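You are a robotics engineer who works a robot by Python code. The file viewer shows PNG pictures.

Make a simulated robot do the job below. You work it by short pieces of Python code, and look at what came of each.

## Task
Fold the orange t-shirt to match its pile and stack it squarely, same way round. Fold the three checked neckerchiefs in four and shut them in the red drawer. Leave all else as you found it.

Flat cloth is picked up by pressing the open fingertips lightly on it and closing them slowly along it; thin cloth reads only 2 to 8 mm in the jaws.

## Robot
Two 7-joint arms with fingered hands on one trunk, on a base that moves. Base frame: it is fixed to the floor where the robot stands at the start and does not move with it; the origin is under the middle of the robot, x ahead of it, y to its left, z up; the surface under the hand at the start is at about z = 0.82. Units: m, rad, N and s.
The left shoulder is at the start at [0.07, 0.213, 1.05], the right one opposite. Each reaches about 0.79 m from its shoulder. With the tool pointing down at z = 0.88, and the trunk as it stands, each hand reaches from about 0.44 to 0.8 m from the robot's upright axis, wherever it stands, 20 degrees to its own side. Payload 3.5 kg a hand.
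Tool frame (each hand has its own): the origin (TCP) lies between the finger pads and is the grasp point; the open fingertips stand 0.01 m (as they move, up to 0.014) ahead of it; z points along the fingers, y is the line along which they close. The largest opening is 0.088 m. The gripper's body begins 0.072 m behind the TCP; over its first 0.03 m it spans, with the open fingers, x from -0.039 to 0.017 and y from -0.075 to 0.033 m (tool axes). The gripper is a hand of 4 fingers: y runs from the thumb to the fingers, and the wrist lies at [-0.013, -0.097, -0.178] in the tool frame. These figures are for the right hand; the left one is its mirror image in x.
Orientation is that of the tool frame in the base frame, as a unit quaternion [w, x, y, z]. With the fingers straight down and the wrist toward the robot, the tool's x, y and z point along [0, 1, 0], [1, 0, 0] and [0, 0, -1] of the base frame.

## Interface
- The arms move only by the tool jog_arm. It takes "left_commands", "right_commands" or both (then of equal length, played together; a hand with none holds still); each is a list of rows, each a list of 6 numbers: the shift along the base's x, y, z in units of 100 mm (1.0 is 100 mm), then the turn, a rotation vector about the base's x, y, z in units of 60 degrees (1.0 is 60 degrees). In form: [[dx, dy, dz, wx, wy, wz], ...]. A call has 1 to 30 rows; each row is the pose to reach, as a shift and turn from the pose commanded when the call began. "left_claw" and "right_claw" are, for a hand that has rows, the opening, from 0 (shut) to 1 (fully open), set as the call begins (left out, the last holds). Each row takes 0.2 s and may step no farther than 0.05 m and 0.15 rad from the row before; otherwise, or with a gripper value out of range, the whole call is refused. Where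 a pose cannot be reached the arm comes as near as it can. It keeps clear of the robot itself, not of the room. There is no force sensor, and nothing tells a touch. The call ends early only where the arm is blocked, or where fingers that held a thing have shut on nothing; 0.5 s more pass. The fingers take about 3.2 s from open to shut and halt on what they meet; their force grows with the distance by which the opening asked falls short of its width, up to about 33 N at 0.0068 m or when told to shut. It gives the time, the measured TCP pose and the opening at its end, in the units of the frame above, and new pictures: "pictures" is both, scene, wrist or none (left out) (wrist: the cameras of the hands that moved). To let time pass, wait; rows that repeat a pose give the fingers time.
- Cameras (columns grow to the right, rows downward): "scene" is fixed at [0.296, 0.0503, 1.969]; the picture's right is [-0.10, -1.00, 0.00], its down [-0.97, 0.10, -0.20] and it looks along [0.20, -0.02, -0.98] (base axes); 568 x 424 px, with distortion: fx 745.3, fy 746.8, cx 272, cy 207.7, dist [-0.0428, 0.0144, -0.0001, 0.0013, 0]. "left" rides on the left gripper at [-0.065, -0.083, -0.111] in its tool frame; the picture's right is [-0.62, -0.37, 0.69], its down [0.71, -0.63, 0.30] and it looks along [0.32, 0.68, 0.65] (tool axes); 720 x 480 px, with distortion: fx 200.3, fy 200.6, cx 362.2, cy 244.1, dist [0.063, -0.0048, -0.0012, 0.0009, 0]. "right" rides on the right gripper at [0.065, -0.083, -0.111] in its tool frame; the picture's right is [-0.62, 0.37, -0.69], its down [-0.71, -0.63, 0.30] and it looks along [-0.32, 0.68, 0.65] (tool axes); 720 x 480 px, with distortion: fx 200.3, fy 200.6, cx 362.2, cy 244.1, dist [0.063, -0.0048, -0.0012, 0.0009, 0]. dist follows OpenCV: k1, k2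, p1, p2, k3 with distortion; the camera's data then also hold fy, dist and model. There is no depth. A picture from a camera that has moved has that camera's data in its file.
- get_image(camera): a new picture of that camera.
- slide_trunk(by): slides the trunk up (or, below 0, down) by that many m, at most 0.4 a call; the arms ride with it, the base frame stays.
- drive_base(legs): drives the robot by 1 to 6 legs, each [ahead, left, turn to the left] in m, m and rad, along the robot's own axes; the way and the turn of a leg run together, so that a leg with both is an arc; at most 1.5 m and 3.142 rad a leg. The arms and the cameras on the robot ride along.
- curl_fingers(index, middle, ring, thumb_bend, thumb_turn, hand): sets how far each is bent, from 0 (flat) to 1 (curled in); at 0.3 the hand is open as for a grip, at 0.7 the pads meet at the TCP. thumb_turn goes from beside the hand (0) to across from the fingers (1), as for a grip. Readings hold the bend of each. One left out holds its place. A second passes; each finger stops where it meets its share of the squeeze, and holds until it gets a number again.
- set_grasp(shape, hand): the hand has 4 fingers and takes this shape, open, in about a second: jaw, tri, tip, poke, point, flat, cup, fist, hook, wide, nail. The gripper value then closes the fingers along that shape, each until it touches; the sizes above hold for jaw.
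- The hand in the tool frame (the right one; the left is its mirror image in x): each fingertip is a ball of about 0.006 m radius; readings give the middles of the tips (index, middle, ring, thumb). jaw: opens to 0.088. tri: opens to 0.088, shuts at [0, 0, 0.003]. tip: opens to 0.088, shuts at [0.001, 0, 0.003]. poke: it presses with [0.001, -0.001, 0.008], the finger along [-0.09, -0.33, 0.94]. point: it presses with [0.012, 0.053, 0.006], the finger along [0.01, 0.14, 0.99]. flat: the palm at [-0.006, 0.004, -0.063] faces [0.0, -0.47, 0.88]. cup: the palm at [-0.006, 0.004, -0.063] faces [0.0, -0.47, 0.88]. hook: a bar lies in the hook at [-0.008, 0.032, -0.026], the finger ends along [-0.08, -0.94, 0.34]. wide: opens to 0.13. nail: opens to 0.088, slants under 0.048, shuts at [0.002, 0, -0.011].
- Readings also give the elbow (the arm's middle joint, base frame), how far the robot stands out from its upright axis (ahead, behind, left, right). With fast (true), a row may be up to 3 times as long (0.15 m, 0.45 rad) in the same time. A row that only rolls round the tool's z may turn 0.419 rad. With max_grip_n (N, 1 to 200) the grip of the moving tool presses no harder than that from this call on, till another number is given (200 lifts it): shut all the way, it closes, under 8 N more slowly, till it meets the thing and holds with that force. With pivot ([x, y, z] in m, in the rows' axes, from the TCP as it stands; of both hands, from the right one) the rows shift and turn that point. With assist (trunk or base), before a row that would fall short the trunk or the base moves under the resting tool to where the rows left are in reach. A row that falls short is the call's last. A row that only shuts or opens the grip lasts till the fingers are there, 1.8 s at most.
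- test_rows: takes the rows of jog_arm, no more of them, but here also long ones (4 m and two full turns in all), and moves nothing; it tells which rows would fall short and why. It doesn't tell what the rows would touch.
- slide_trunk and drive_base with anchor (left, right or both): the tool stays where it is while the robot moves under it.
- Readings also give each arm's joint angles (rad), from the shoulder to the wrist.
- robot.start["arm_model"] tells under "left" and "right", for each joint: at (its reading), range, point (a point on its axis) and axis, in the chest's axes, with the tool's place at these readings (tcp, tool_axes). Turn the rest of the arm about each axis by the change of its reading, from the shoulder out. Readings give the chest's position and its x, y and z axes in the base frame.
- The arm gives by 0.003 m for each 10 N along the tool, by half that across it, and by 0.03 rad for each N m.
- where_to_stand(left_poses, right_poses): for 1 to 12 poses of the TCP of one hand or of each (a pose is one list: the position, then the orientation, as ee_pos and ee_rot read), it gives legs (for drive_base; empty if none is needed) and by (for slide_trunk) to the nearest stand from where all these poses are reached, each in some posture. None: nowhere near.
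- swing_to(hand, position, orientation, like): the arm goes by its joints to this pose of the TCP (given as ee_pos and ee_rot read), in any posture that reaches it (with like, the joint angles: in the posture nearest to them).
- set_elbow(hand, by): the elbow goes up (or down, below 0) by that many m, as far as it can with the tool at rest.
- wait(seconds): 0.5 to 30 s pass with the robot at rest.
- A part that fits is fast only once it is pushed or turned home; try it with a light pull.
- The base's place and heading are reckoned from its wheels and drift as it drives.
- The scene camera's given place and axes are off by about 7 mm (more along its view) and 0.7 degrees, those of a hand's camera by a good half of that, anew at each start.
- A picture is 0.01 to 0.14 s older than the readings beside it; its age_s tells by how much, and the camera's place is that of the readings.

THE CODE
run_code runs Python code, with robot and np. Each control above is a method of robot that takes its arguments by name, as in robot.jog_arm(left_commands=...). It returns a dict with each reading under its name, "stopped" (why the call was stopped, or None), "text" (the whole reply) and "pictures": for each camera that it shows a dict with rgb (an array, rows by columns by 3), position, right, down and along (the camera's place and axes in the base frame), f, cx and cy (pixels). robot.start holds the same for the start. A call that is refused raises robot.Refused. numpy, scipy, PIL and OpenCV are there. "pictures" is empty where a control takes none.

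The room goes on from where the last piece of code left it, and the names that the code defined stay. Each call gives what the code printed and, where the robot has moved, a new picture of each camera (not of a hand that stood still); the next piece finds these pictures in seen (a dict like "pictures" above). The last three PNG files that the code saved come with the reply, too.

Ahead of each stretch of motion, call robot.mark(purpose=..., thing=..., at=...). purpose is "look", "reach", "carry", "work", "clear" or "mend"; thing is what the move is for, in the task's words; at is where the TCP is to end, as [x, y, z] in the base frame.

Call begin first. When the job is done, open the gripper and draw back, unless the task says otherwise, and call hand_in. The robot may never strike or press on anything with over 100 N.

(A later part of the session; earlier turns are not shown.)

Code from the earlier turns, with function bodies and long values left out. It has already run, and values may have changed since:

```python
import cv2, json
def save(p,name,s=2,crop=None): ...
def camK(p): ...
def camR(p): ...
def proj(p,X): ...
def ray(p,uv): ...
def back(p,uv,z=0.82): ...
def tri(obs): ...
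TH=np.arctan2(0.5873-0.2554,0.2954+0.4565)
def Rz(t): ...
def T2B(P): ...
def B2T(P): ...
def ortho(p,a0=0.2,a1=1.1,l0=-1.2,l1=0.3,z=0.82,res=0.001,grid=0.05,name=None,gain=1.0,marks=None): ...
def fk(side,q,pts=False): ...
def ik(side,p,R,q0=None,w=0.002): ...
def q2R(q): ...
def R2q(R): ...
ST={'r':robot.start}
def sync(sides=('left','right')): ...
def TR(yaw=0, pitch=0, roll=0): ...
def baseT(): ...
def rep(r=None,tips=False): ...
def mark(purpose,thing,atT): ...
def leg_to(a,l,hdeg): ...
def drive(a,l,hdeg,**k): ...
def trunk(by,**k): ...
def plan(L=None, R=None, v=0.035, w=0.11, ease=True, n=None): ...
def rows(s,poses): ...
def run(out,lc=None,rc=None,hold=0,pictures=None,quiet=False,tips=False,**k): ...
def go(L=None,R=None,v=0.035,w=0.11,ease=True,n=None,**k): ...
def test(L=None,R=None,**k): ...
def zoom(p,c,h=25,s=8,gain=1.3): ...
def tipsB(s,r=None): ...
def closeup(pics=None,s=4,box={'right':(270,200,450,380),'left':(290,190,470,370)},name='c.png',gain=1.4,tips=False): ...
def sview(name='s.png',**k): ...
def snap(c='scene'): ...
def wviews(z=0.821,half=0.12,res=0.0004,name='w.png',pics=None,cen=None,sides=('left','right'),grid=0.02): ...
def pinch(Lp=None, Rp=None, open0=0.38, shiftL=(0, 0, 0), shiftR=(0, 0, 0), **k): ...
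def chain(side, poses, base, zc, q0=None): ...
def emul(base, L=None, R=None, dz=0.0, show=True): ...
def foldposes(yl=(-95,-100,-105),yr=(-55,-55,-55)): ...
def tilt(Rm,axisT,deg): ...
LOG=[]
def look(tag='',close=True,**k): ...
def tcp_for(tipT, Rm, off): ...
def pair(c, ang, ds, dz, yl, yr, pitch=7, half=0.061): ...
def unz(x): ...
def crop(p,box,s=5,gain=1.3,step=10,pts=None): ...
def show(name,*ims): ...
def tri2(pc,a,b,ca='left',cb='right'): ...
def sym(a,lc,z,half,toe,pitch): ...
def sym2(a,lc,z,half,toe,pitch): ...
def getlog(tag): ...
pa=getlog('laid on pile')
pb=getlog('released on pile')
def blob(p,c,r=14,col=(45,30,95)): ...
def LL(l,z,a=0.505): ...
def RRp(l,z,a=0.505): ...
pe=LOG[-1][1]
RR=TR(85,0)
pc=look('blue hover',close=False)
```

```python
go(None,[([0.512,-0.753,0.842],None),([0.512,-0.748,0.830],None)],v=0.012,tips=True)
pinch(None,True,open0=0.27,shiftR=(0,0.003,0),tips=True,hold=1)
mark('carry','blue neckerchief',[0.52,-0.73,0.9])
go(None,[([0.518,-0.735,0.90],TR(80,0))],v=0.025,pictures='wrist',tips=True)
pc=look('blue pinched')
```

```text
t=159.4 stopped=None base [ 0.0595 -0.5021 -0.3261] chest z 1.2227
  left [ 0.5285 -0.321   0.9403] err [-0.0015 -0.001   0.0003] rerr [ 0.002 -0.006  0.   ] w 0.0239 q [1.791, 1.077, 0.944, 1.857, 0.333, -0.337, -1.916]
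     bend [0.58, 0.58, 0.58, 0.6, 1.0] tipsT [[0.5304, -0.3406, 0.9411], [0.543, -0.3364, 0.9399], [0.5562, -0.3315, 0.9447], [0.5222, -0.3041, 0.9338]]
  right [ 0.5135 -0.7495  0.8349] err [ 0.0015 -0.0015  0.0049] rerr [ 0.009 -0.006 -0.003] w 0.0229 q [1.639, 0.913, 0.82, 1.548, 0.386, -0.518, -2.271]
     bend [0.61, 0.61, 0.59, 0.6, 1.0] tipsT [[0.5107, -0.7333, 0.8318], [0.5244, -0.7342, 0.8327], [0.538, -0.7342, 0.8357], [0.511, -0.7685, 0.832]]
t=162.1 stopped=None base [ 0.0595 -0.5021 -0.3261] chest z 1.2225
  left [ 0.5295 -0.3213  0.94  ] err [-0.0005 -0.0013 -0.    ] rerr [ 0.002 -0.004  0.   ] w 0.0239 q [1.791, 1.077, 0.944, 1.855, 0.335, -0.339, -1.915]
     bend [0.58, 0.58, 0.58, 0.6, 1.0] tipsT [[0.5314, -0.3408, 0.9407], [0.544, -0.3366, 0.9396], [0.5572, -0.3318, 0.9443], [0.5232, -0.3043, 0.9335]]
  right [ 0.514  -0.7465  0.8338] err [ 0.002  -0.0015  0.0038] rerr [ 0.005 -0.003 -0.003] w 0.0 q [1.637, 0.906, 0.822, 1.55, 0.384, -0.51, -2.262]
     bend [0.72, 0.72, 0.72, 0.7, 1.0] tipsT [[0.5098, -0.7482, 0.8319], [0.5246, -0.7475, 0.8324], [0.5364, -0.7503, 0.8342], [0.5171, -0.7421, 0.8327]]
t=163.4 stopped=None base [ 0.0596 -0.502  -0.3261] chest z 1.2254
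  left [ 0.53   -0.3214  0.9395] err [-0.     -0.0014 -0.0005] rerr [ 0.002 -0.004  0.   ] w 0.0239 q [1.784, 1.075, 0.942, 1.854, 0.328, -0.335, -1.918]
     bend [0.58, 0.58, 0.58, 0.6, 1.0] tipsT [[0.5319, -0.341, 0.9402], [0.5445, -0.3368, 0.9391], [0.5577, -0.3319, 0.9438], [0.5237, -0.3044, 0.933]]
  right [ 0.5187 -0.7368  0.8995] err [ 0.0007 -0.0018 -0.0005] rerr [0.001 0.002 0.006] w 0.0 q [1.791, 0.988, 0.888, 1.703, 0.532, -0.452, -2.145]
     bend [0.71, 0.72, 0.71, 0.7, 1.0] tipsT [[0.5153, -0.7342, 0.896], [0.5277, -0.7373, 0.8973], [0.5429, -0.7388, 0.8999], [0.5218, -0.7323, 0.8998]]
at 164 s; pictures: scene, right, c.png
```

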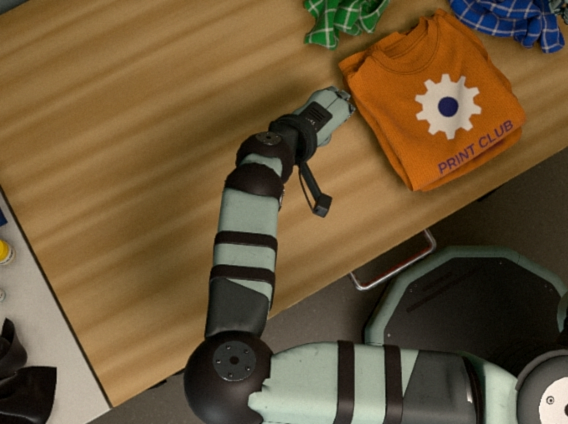

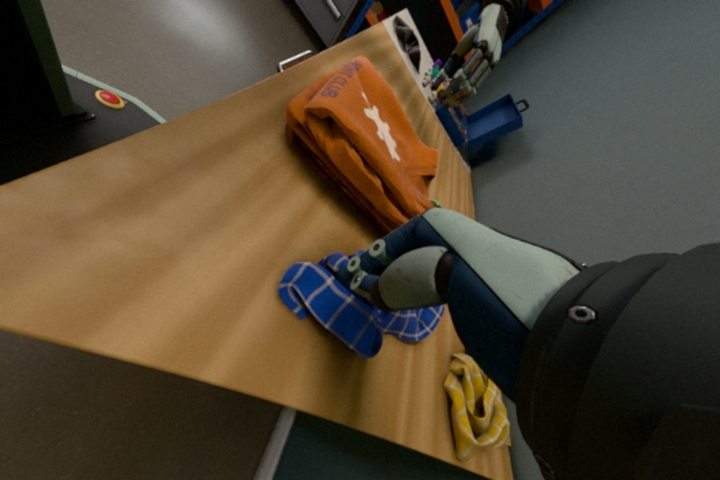

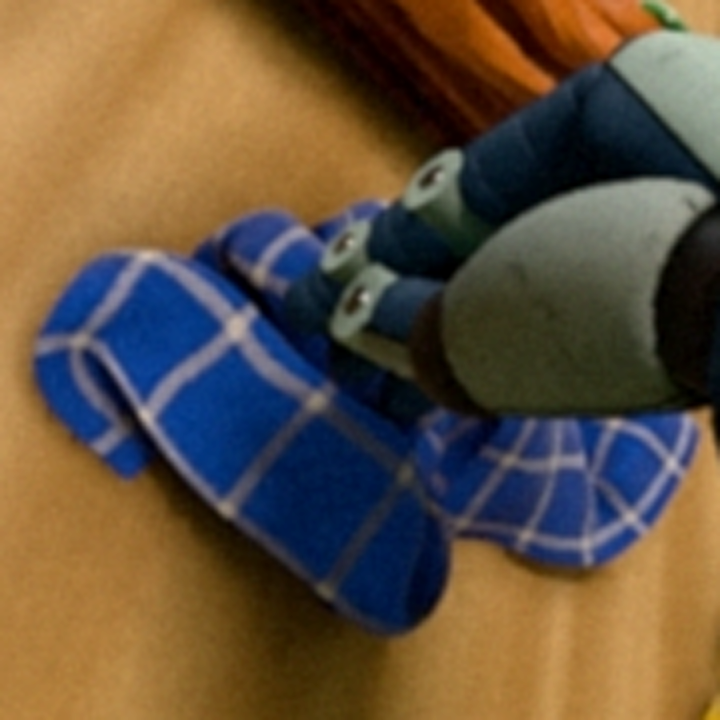

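```python
pf=LOG[-1][1]
show('w.png',ortho(pf['right'],0.46,0.62,-0.80,-0.64,z=0.822,res=0.0002,grid=0.01,gain=1.7),ortho(snap('scene'),0.46,0.62,-0.80,-0.64,z=0.835,res=0.0002,grid=0.01,gain=1.7))
print(B2T(pf['right']['position']))
```

```text
[ 0.4397 -0.8083  1.0122]
at 164 s; pictures: w.png
```

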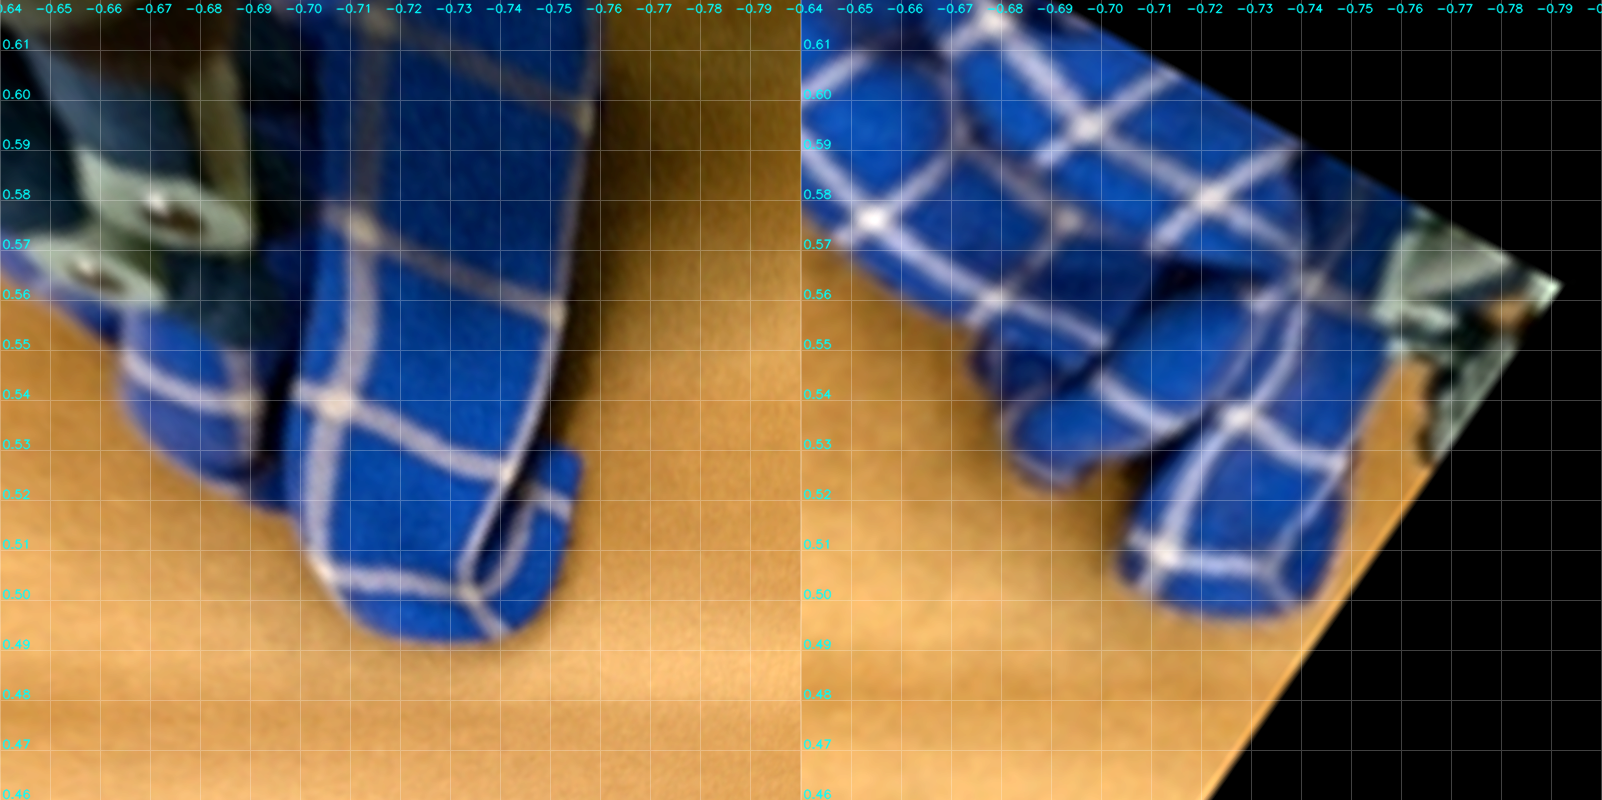

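```python
to=[0,-0.027,0.002]
RR=TR(70,16)
mark('mend','blue neckerchief',[0.50,-0.76,0.838])
go(None,[(tcp_for([0.518,-0.754,0.865],RR,to),RR),(tcp_for([0.518,-0.749,0.836],RR,to),RR),(tcp_for([0.518,-0.748,0.828],RR,to),RR)],v=0.015,rc=0.48,tips=True)
go(None,[(tcp_for([0.485,-0.782,0.828],RR,to),RR)],v=0.012,pictures='wrist',tips=True)
pc=look('blue dragged')
wviews(z=0.822,half=0.08,res=0.0002,pics=pc,sides=('right',),grid=0.01)
```

```text
t=165.7 stopped=None base [ 0.0594 -0.5021 -0.3261] chest z 1.2256
  left [ 0.5288 -0.3214  0.9401] err [-0.0012 -0.0014  0.0001] rerr [ 0.002 -0.006  0.   ] w 0.0239 q [1.782, 1.073, 0.942, 1.85, 0.326, -0.337, -1.918]
     bend [0.58, 0.58, 0.58, 0.6, 1.0] tipsT [[0.5307, -0.341, 0.9409], [0.5434, -0.3368, 0.9397], [0.5566, -0.3319, 0.9445], [0.5226, -0.3045, 0.9336]]
  right [ 0.5282 -0.7269  0.8427] err [ 0.0016 -0.0028  0.0053] rerr [-0.003 -0.007 -0.001] w 0.0418 q [1.447, 1.038, 0.949, 1.573, 0.07, -0.485, -2.091]
     bend [0.51, 0.5, 0.51, 0.51, 1.0] tipsT [[0.5327, -0.7008, 0.8464], [0.5453, -0.7049, 0.8473], [0.5583, -0.7106, 0.8494], [0.521, -0.7507, 0.8322]]
t=167.2 stopped=None base [ 0.0595 -0.502  -0.3261] chest z 1.2254
  left [ 0.5295 -0.3207  0.9398] err [-0.0005 -0.0007 -0.0002] rerr [ 0.002 -0.004  0.   ] w 0.0239 q [1.782, 1.073, 0.944, 1.852, 0.328, -0.337, -1.918]
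     bend [0.58, 0.58, 0.58, 0.6, 1.0] tipsT [[0.5314, -0.3403, 0.9405], [0.544, -0.3361, 0.9394], [0.5572, -0.3312, 0.9441], [0.5232, -0.3038, 0.9333]]
  right [ 0.4969 -0.758   0.8418] err [0.0032 0.0001 0.0044] rerr [ 0.001 -0.008  0.001] w 0.0418 q [1.478, 1.161, 0.89, 1.639, 0.073, -0.524, -2.166]
     bend [0.51, 0.5, 0.51, 0.52, 1.0] tipsT [[0.5013, -0.7319, 0.8456], [0.5139, -0.736, 0.8466], [0.5269, -0.7417, 0.8486], [0.4877, -0.7812, 0.8327]]
at 167 s; pictures: scene, right, c.png, w.png
```

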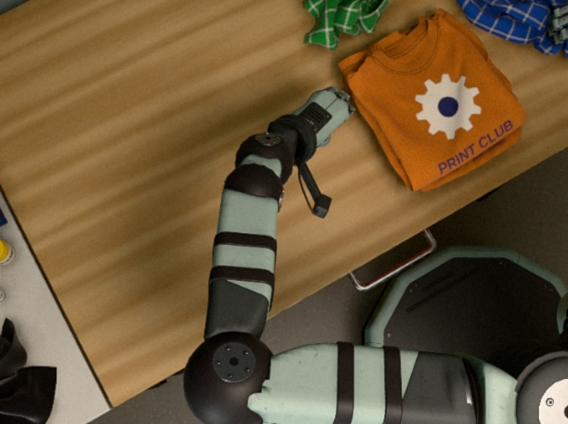

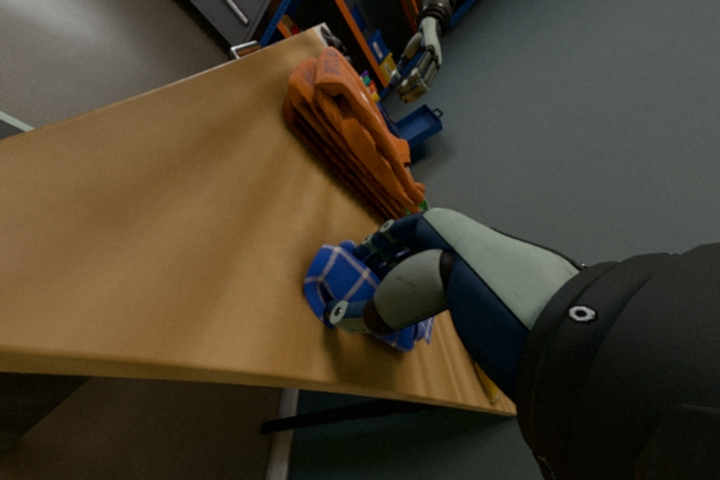

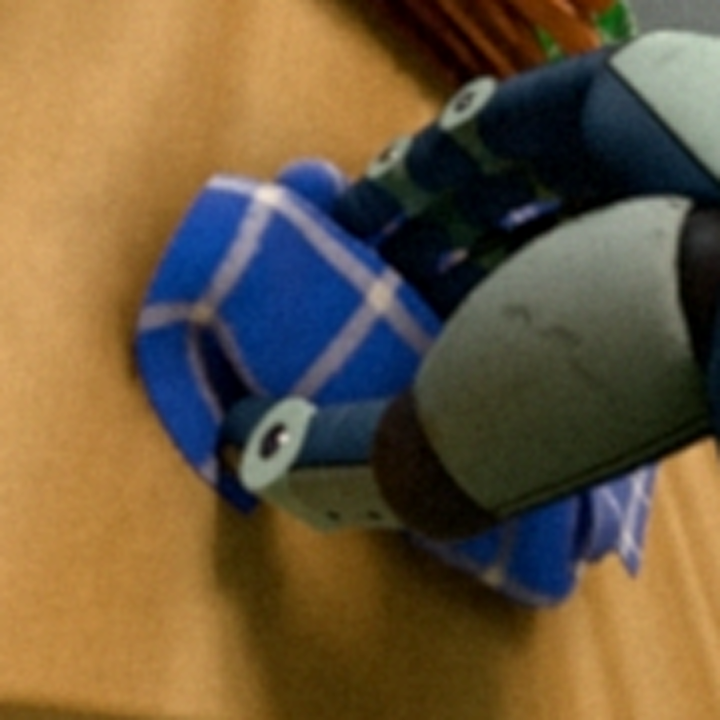

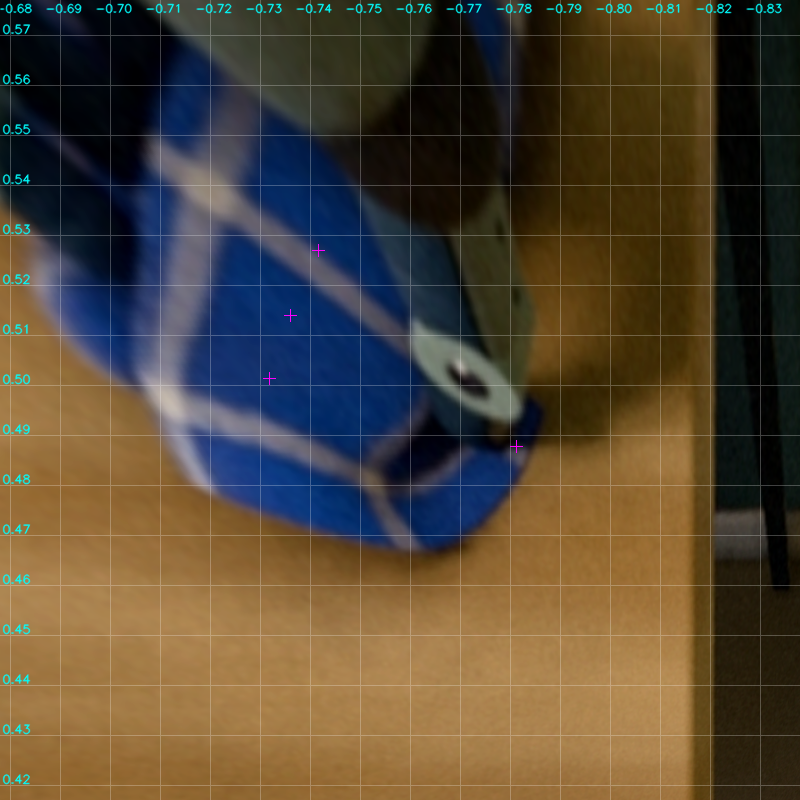

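```python
RR2=TR(72,3)
pth=[0.489,-0.779,0.829]
go(None,[(tcp_for(pth,RR2,to),RR2)],n=3,quiet=True)
pinch(None,True,open0=0.48,shiftR=(0,0,-0.001),max_grip_n=12,tips=True,hold=1,pictures='wrist')
closeup(ST['r']['pictures'],name='c0.png')
mark('carry','blue neckerchief',[0.52,-0.73,0.92])
go(None,[([0.515,-0.735,0.92],TR(68,0))],v=0.025,pictures='wrist',tips=True)
pc=look('blue pinched')
```

```text
t=171.2 stopped=None base [ 0.0595 -0.5021 -0.3261] chest z 1.2249
  left [ 0.5295 -0.3213  0.9398] err [-0.0005 -0.0013 -0.0002] rerr [ 0.002 -0.004  0.   ] w 0.0239 q [1.784, 1.073, 0.944, 1.85, 0.328, -0.337, -1.918]
     bend [0.58, 0.58, 0.58, 0.6, 1.0] tipsT [[0.5315, -0.3409, 0.9405], [0.5441, -0.3367, 0.9394], [0.5573, -0.3318, 0.9441], [0.5233, -0.3044, 0.9333]]
  right [ 0.4997 -0.7546  0.8359] err [ 0.0024 -0.0011  0.0045] rerr [ 0.007 -0.008  0.   ] w 0.0055 q [1.581, 1.072, 0.885, 1.684, 0.318, -0.356, -2.154]
     bend [0.68, 0.7, 0.71, 0.67, 1.0] tipsT [[0.4978, -0.7446, 0.8335], [0.5114, -0.7526, 0.834], [0.5223, -0.7603, 0.835], [0.4965, -0.7601, 0.8353]]
t=172.7 stopped=None base [ 0.0595 -0.502  -0.3261] chest z 1.2248
  left [ 0.5299 -0.3215  0.9398] err [-0.0001 -0.0015 -0.0002] rerr [ 0.002 -0.004  0.   ] w 0.0239 q [1.785, 1.075, 0.944, 1.854, 0.33, -0.335, -1.918]
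     bend [0.58, 0.58, 0.58, 0.6, 1.0] tipsT [[0.5318, -0.3411, 0.9405], [0.5445, -0.3368, 0.9394], [0.5577, -0.332, 0.9441], [0.5237, -0.3045, 0.9333]]
  right [ 0.516  -0.7369  0.9201] err [ 0.001  -0.0019  0.0001] rerr [ 0.002 -0.001  0.004] w 0.0042 q [1.845, 1.086, 0.916, 1.841, 0.546, -0.29, -1.951]
     bend [0.7, 0.7, 0.71, 0.68, 1.0] tipsT [[0.5128, -0.7294, 0.9169], [0.5268, -0.735, 0.9178], [0.538, -0.7442, 0.919], [0.5123, -0.7422, 0.9199]]
at 173 s; pictures: scene, right, c0.png, c.png
```

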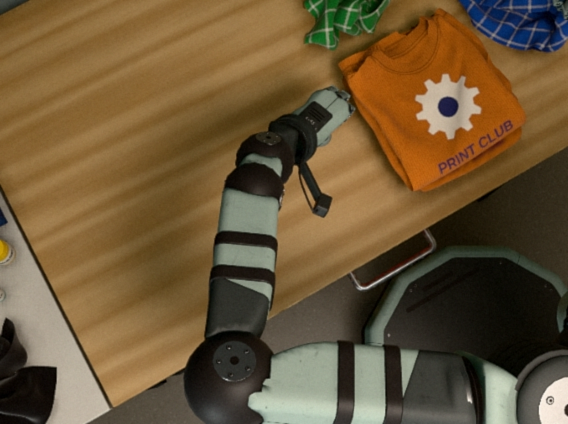

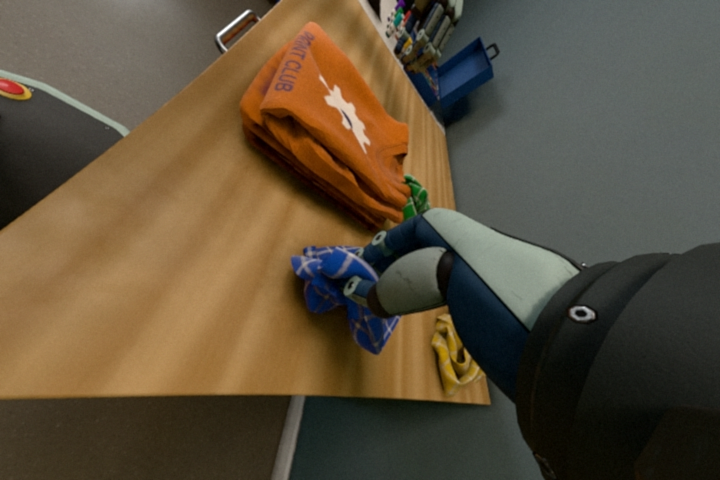

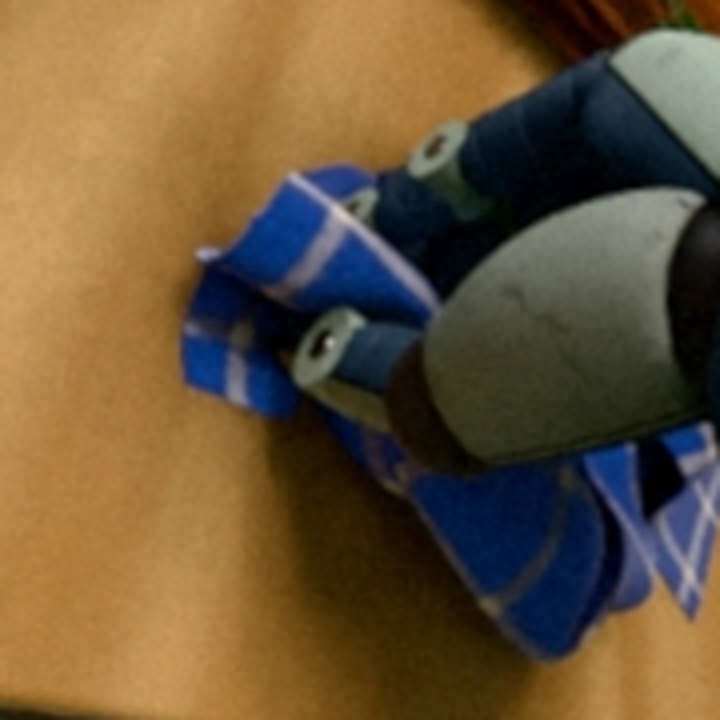

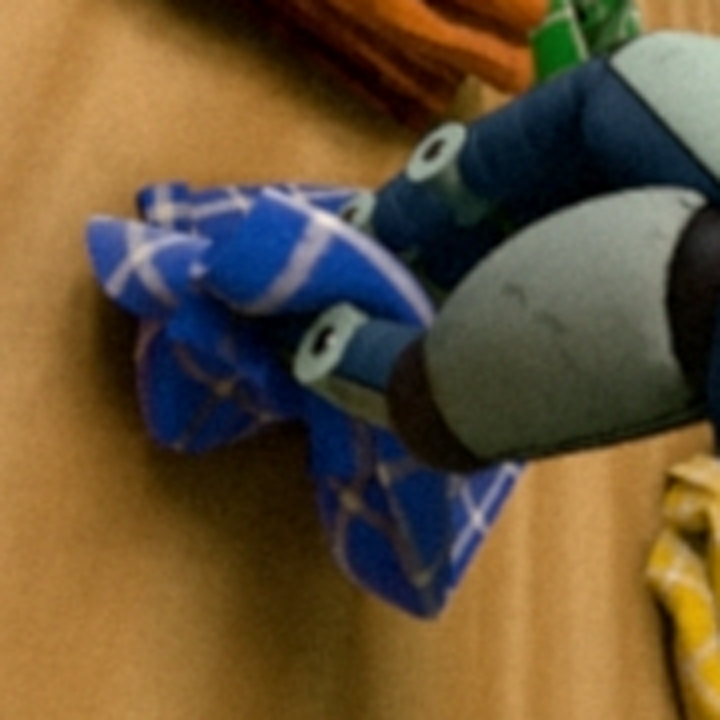

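```python
L=[([0.53,-0.33,0.97],TR(-75,25)),([0.53,-0.36,1.0],TR(-80,45))]
Rr=[([0.53,-0.71,1.12],TR(50,10)),([0.53,-0.68,1.33],TR(30,25))]
r=test(L,Rr,v=0.04)
if 'every row' in r['text']:
    mark('carry','blue neckerchief',Rr[-1][0])
    go(L,Rr,v=0.04,lc=0.6,pictures='both')
    pc=look('blue hanging',close=False)
```

```text
13 rows: every row is in reach
left fingertips at the last pose, as now bent (base frame): [[0.637, -0.133, 1.011], [0.649, -0.125, 1.01], [0.659, -0.116, 1.014], [0.626, -0.107, 0.984]]
right fingertips at the last pose, as now bent (base frame): [[0.761, -0.401, 1.329], [0.772, -0.41, 1.33], [0.78, -0.421, 1.329], [0.757, -0.413, 1.326]]
t=176.5 stopped=None base [ 0.0596 -0.502  -0.3261] chest z 1.222
  left [ 0.5308 -0.362   0.9988] err [ 0.0008 -0.002  -0.0012] rerr [ 0.002 -0.003  0.002] w 0.054 q [1.492, 1.11, 1.091, 1.712, -0.232, -0.771, -1.873]
  right [ 0.5313 -0.6816  1.3298] err [ 0.0013 -0.0016 -0.0002] rerr [-0.002 -0.    -0.   ] w 0.0042 q [2.59, 1.056, 1.415, 2.0, 1.054, -0.202, -0.873]
at 177 s; pictures: scene, right, left, s.png
```

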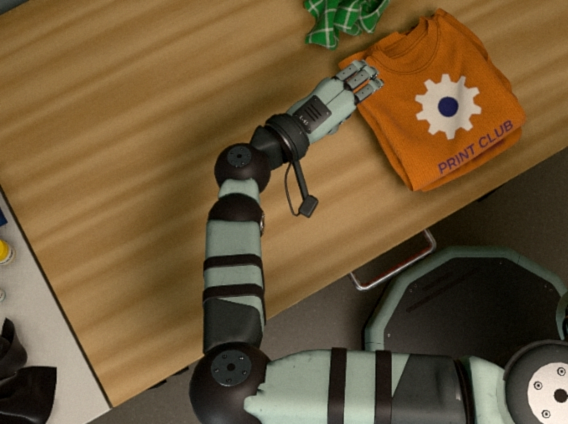

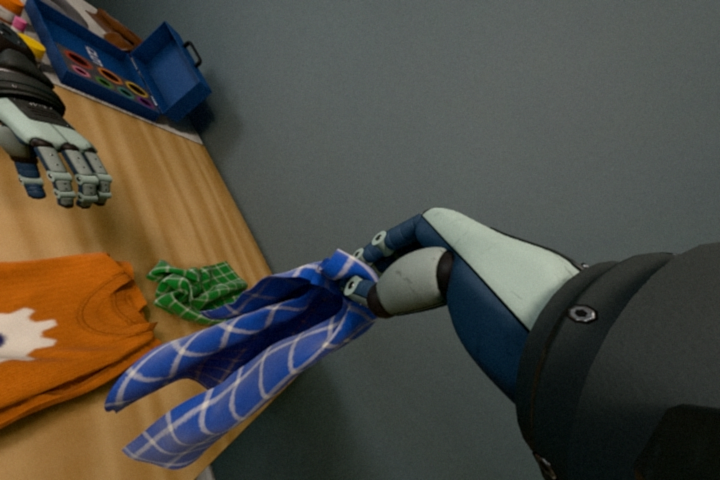

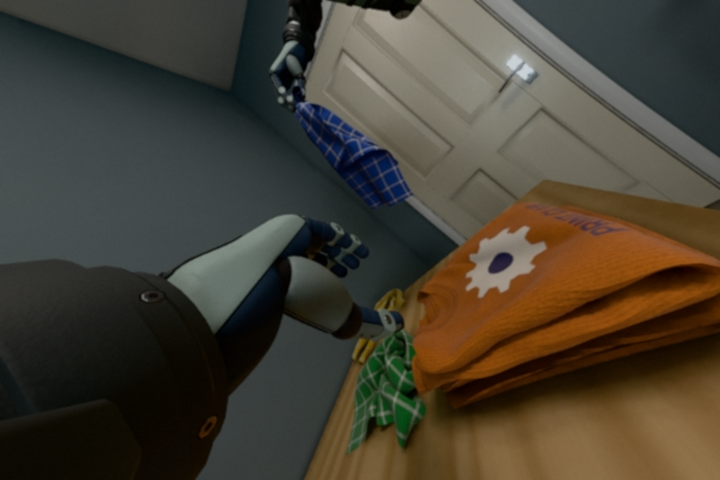

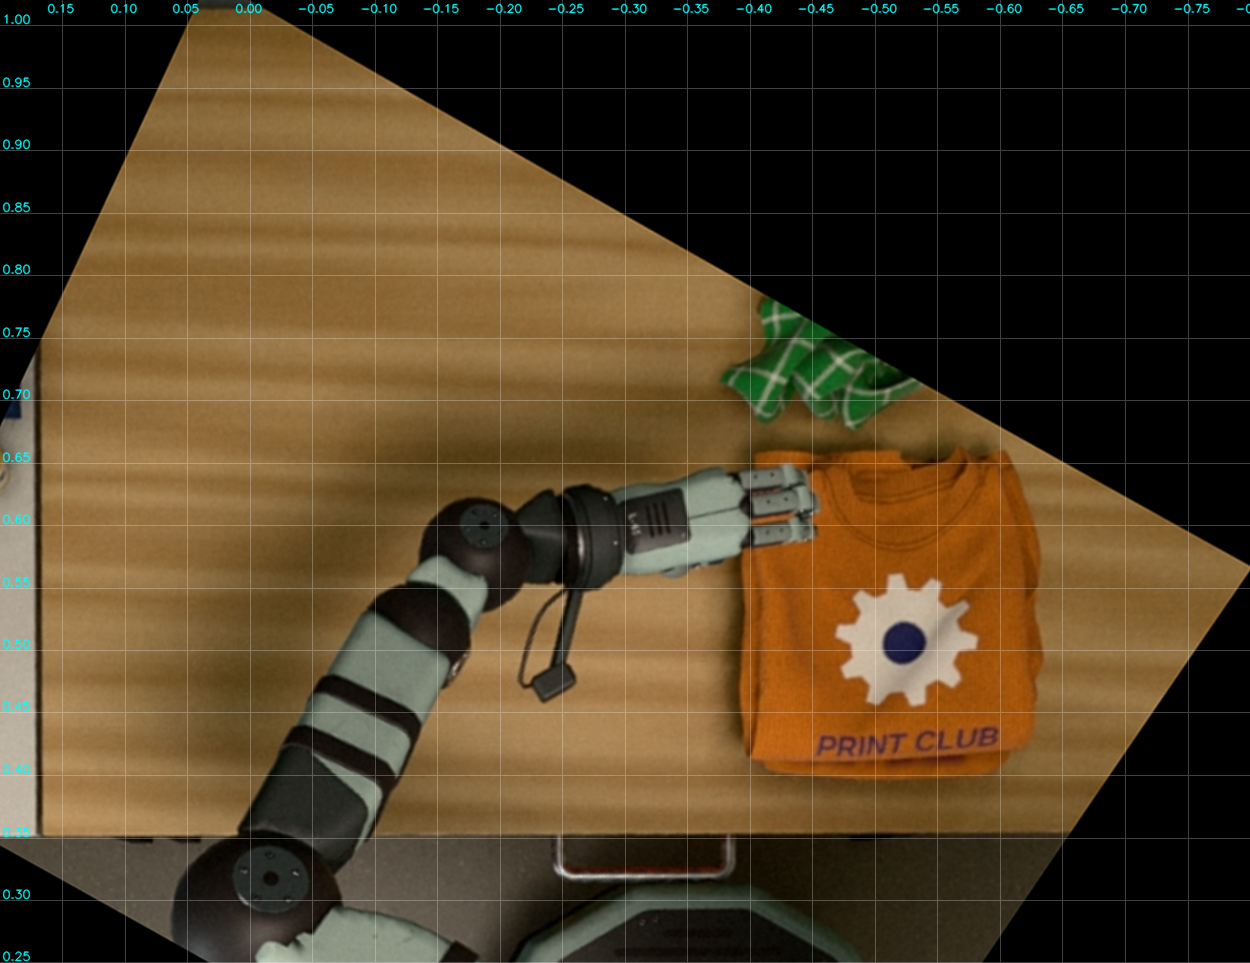

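```python
def vcam(p,targetT,fov=60,W=600,H=800,up=(0,0,1.)):
    c=p['position']; z=T2B(targetT)-c; z/=np.linalg.norm(z); upv=T2B(up)
    x=np.cross(z,upv); x/=np.linalg.norm(x); y=np.cross(z,x); f=H/2/np.tan(np.radians(fov/2))
    v=dict(position=c,right=x,down=y,along=z,f=f,fy=f,cx=W/2,cy=H/2,dist=np.zeros(5))
    uu,vv=np.meshgrid(np.arange(W),np.arange(H))
    D=((uu-W/2)/f)[...,None]*x+((vv-H/2)/f)[...,None]*y+z
    uv=proj(p,c+D.reshape(-1,3)).astype(np.float32).reshape(H,W,2)
    v['rgb']=cv2.remap(p['rgb'],uv[...,0],uv[...,1],cv2.INTER_CUBIC); return v
def vshow(v,gain=1.6,pts=None,step=50):
    im=np.clip(v['rgb']*float(gain),0,255).astype(np.uint8); H,W=im.shape[:2]
    for x in range(0,W,step): cv2.line(im,(x,0),(x,8),(0,255,255),1); cv2.putText(im,str(x),(x+2,20),0,0.38,(0,255,255),1,cv2.LINE_AA)
    for y in range(step,H,step): cv2.line(im,(0,y),(8,y),(0,255,255),1); cv2.putText(im,str(y),(10,y+4),0,0.38,(0,255,255),1,cv2.LINE_AA)
    if pts is not None:
        for i,(a,b) in enumerate(proj(v,T2B(pts))):
            cv2.drawMarker(im,(int(a),int(b)),(255,0,255),cv2.MARKER_CROSS,10,1); cv2.putText(im,str(i),(int(a)+5,int(b)-5),0,0.45,(255,0,255),1,cv2.LINE_AA)
    return im
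def snapall(tag):
    pc={s:snap(s) for s in ('left','right','scene')}; LOG.append((tag,pc,ST['r'])); return pc
mark('carry','blue neckerchief',[0.5,-0.27,1.33])
drive(0.02,-0.10,0)
robot.wait(seconds=0.5) if False else None
pc=snapall('blue hang2')
c=B2T(ST['r']['right_ee_pos'])-[0,0,0.16]
VL=vcam(pc['left'],c,55,500,800);VR=vcam(pc['right'],c,70,600,800);VS=vcam(pc['scene'],c,22,500,800,up=(1,0,0))
show('w.png',vshow(VL,2),vshow(VR),vshow(VS))
```

```text
t=180.8 stopped=None base [ 0.0123 -0.1011 -0.1542] chest z 1.2219
  left [0.4892 0.0419 0.9992] err [0. 0. 0.] rerr [0. 0. 0.] w 0.054 q [1.492, 1.11, 1.091, 1.712, -0.232, -0.771, -1.873]
  right [ 0.4902 -0.2782  1.3294] err [0. 0. 0.] rerr [0. 0. 0.] w 0.0042 q [2.588, 1.056, 1.415, 2.0, 1.054, -0.201, -0.873]
at 183 s; pictures: scene, right, left, w.png
```

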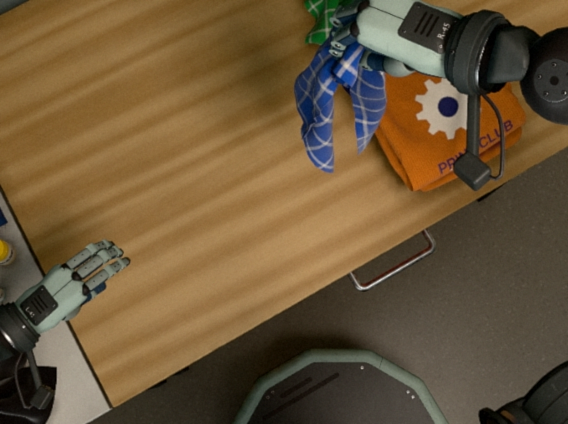

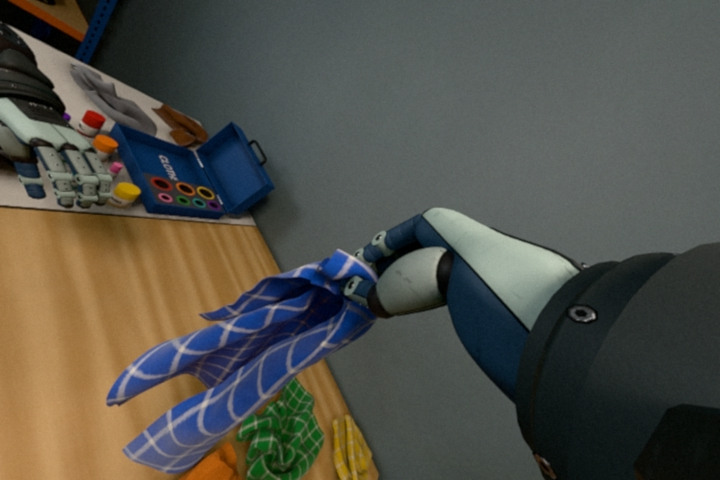

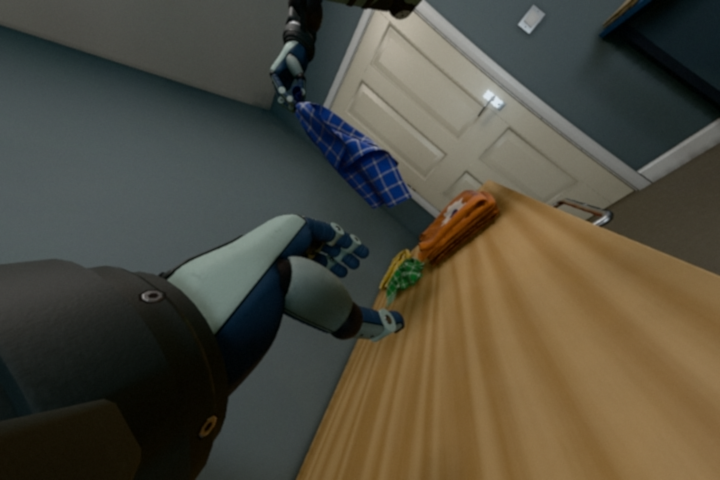

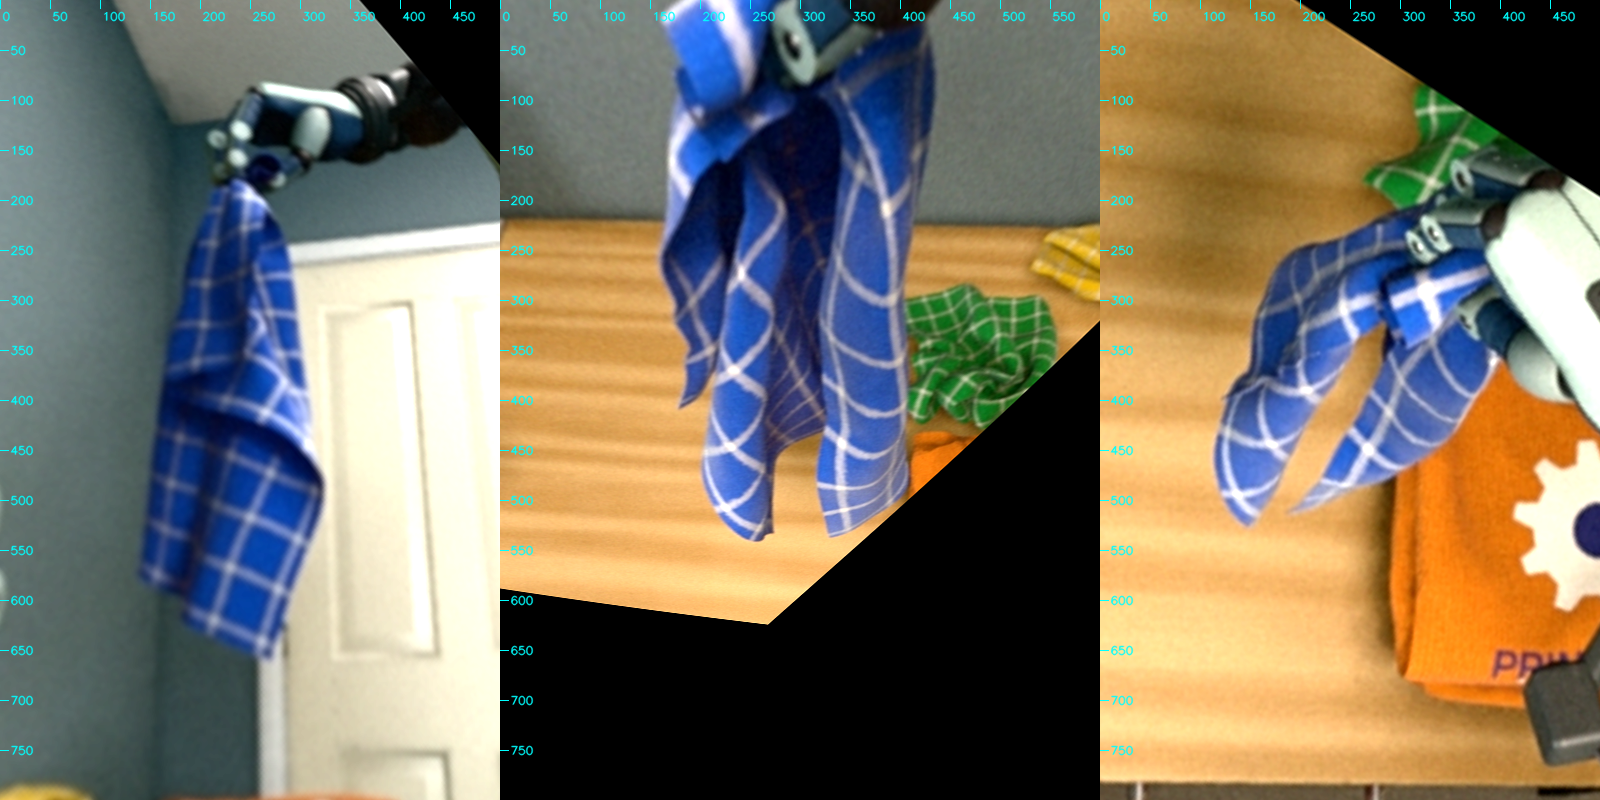

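```python
def t3(*o):
    X,e=tri(list(o)); X=B2T(X); print(X,e,'dist to hands',np.round([np.linalg.norm(X-B2T(ST['r'][s+'_ee_pos'])) for s in ('left','right')],3)); return X
c1=t3((VR,(180,408)),(VL,(165,382)));t3((VR,(180,408)),(VS,(122,398)))
c2=t3((VR,(330,537)),(VS,(188,512)))
c3=t3((VR,(262,540)),(VS,(150,527)));c4=t3((VR,(262,540)),(VL,(320,490)));c5=t3((VR,(272,532)),(VL,(270,658)))
pts=[c1,c2,c3,c5]
show('w.png',vshow(VL,2,pts),vshow(VR,1.6,pts),vshow(VS,1.6,pts))
```

```text
[ 0.5114 -0.2095  1.1496] [0.0142 0.0142] dist to hands [0.294 0.194]
[ 0.4865 -0.2235  1.1691] [0.0017 0.0017] dist to hands [0.315 0.169]
[ 0.4814 -0.2972  0.9841] [0.0053 0.0053] dist to hands [0.34  0.346]
[ 0.4532 -0.2566  1.0737] [0.0007 0.0007] dist to hands [0.31  0.259]
[ 0.4448 -0.2591  1.1063] [0.0013 0.0013] dist to hands [0.323 0.228]
[ 0.4766 -0.2595  1.0171] [0.0011 0.0011] dist to hands [0.302 0.313]
at 183 s; pictures: w.png
```

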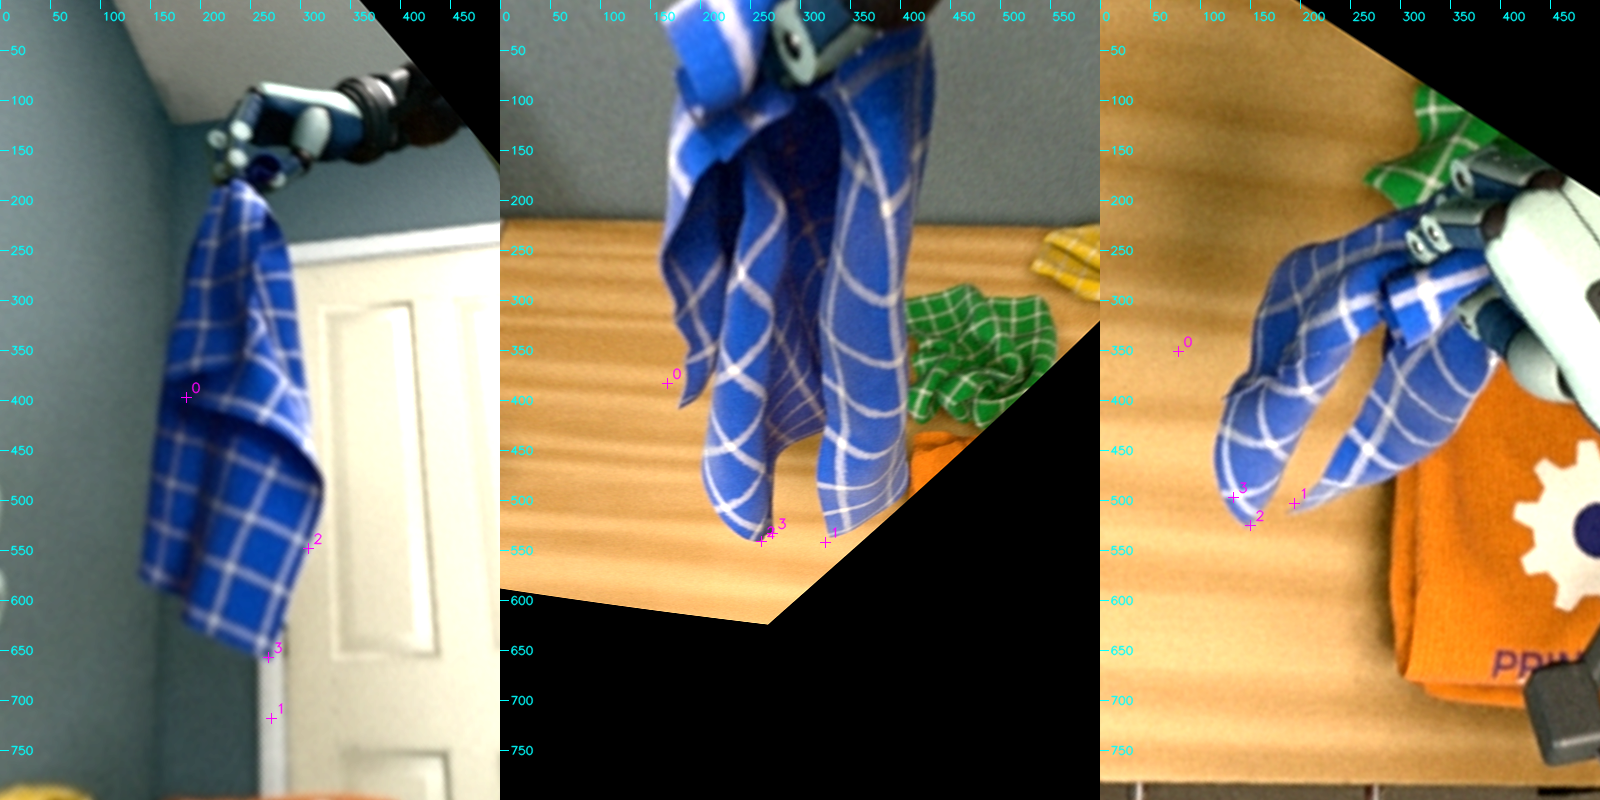

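```python
def frame(zT,yT):
    z=np.array(zT,float);z/=np.linalg.norm(z);y=np.array(yT,float);y-=z*(y@z);y/=np.linalg.norm(y)
    return Rz(TH)@np.c_[np.cross(y,z),y,z]
def shake(side,psi,down=0):
    # hand level, pointing at yaw psi, closing sideways, thumb toward the body's middle
    p=np.radians(psi);d=np.radians(down);sg=1 if side=='left' else -1
    return frame([np.cos(p)*np.cos(d),np.sin(p)*np.cos(d),-np.sin(d)],[-sg*np.sin(p),sg*np.cos(p),0])
cr=B2T(back(VR,(330,537),1.085)[0]);hR=B2T(ST['r']['right_ee_pos']);print(cr,cr-hR)
hN=np.array([0.50,-0.17,1.24]);cp=hN+Rz(np.radians(-55))@(cr-hR);print(cp)
RLs=shake('left',-60,10)
L=[([0.44,0.03,1.0],shake('left',-70,30)),(cp-0.10*B2T(RLs[:,2]),RLs)]
Rr=[([0.495,-0.22,1.28],TR(0,22)),(hN,TR(-25,20))]
r=test(L,Rr,v=0.03)
if 'every row' in r['text']:
    mark('reach','blue neckerchief',L[-1][0])
    go(L,Rr,v=0.03,lc=0.45,hold=2)
    pc=snapall('blue hang3')
    c=hN-[0,0,0.18]
    VL=vcam(pc['left'],c,90,600,800);VR=vcam(pc['right'],c,70,500,800);VS=vcam(pc['scene'],c,22,500,800,up=(1,0,0))
    show('w.png',vshow(VL,2,[cp]),vshow(VR,1.6,[cp]),vshow(VS,1.6,[cp]))
```

```text
[ 0.4527 -0.2956  1.085 ] [-0.0375 -0.0174 -0.2444]
[ 0.4642 -0.1493  0.9956]
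24 rows: every row is in reach
left fingertips at the last pose, as now bent (base frame): [[0.428, 0.134, 1.018], [0.426, 0.136, 1.004], [0.421, 0.14, 0.991], [0.388, 0.082, 1.013]]
right fingertips at the last pose, as now bent (base frame): [[0.531, 0.053, 1.239], [0.531, 0.039, 1.24], [0.526, 0.025, 1.24], [0.52, 0.049, 1.237]]
t=191.7 stopped=None base [ 0.0124 -0.101  -0.1542] chest z 1.222
  left [ 0.4149 -0.0625  1.0131] err [-0.0001  0.0015  0.0001] rerr [ 0.001 -0.001  0.   ] w 0.0391 q [0.585, 0.724, 1.342, 2.435, -1.36, 0.564, -1.635]
  right [ 0.4994 -0.1683  1.2399] err [-0.0006  0.0017 -0.0001] rerr [-0.003  0.001  0.006] w 0.0042 q [2.815, -0.038, 0.993, 1.929, 1.272, -0.195, 0.532]
at 193 s; pictures: scene, right, left, w.png
```

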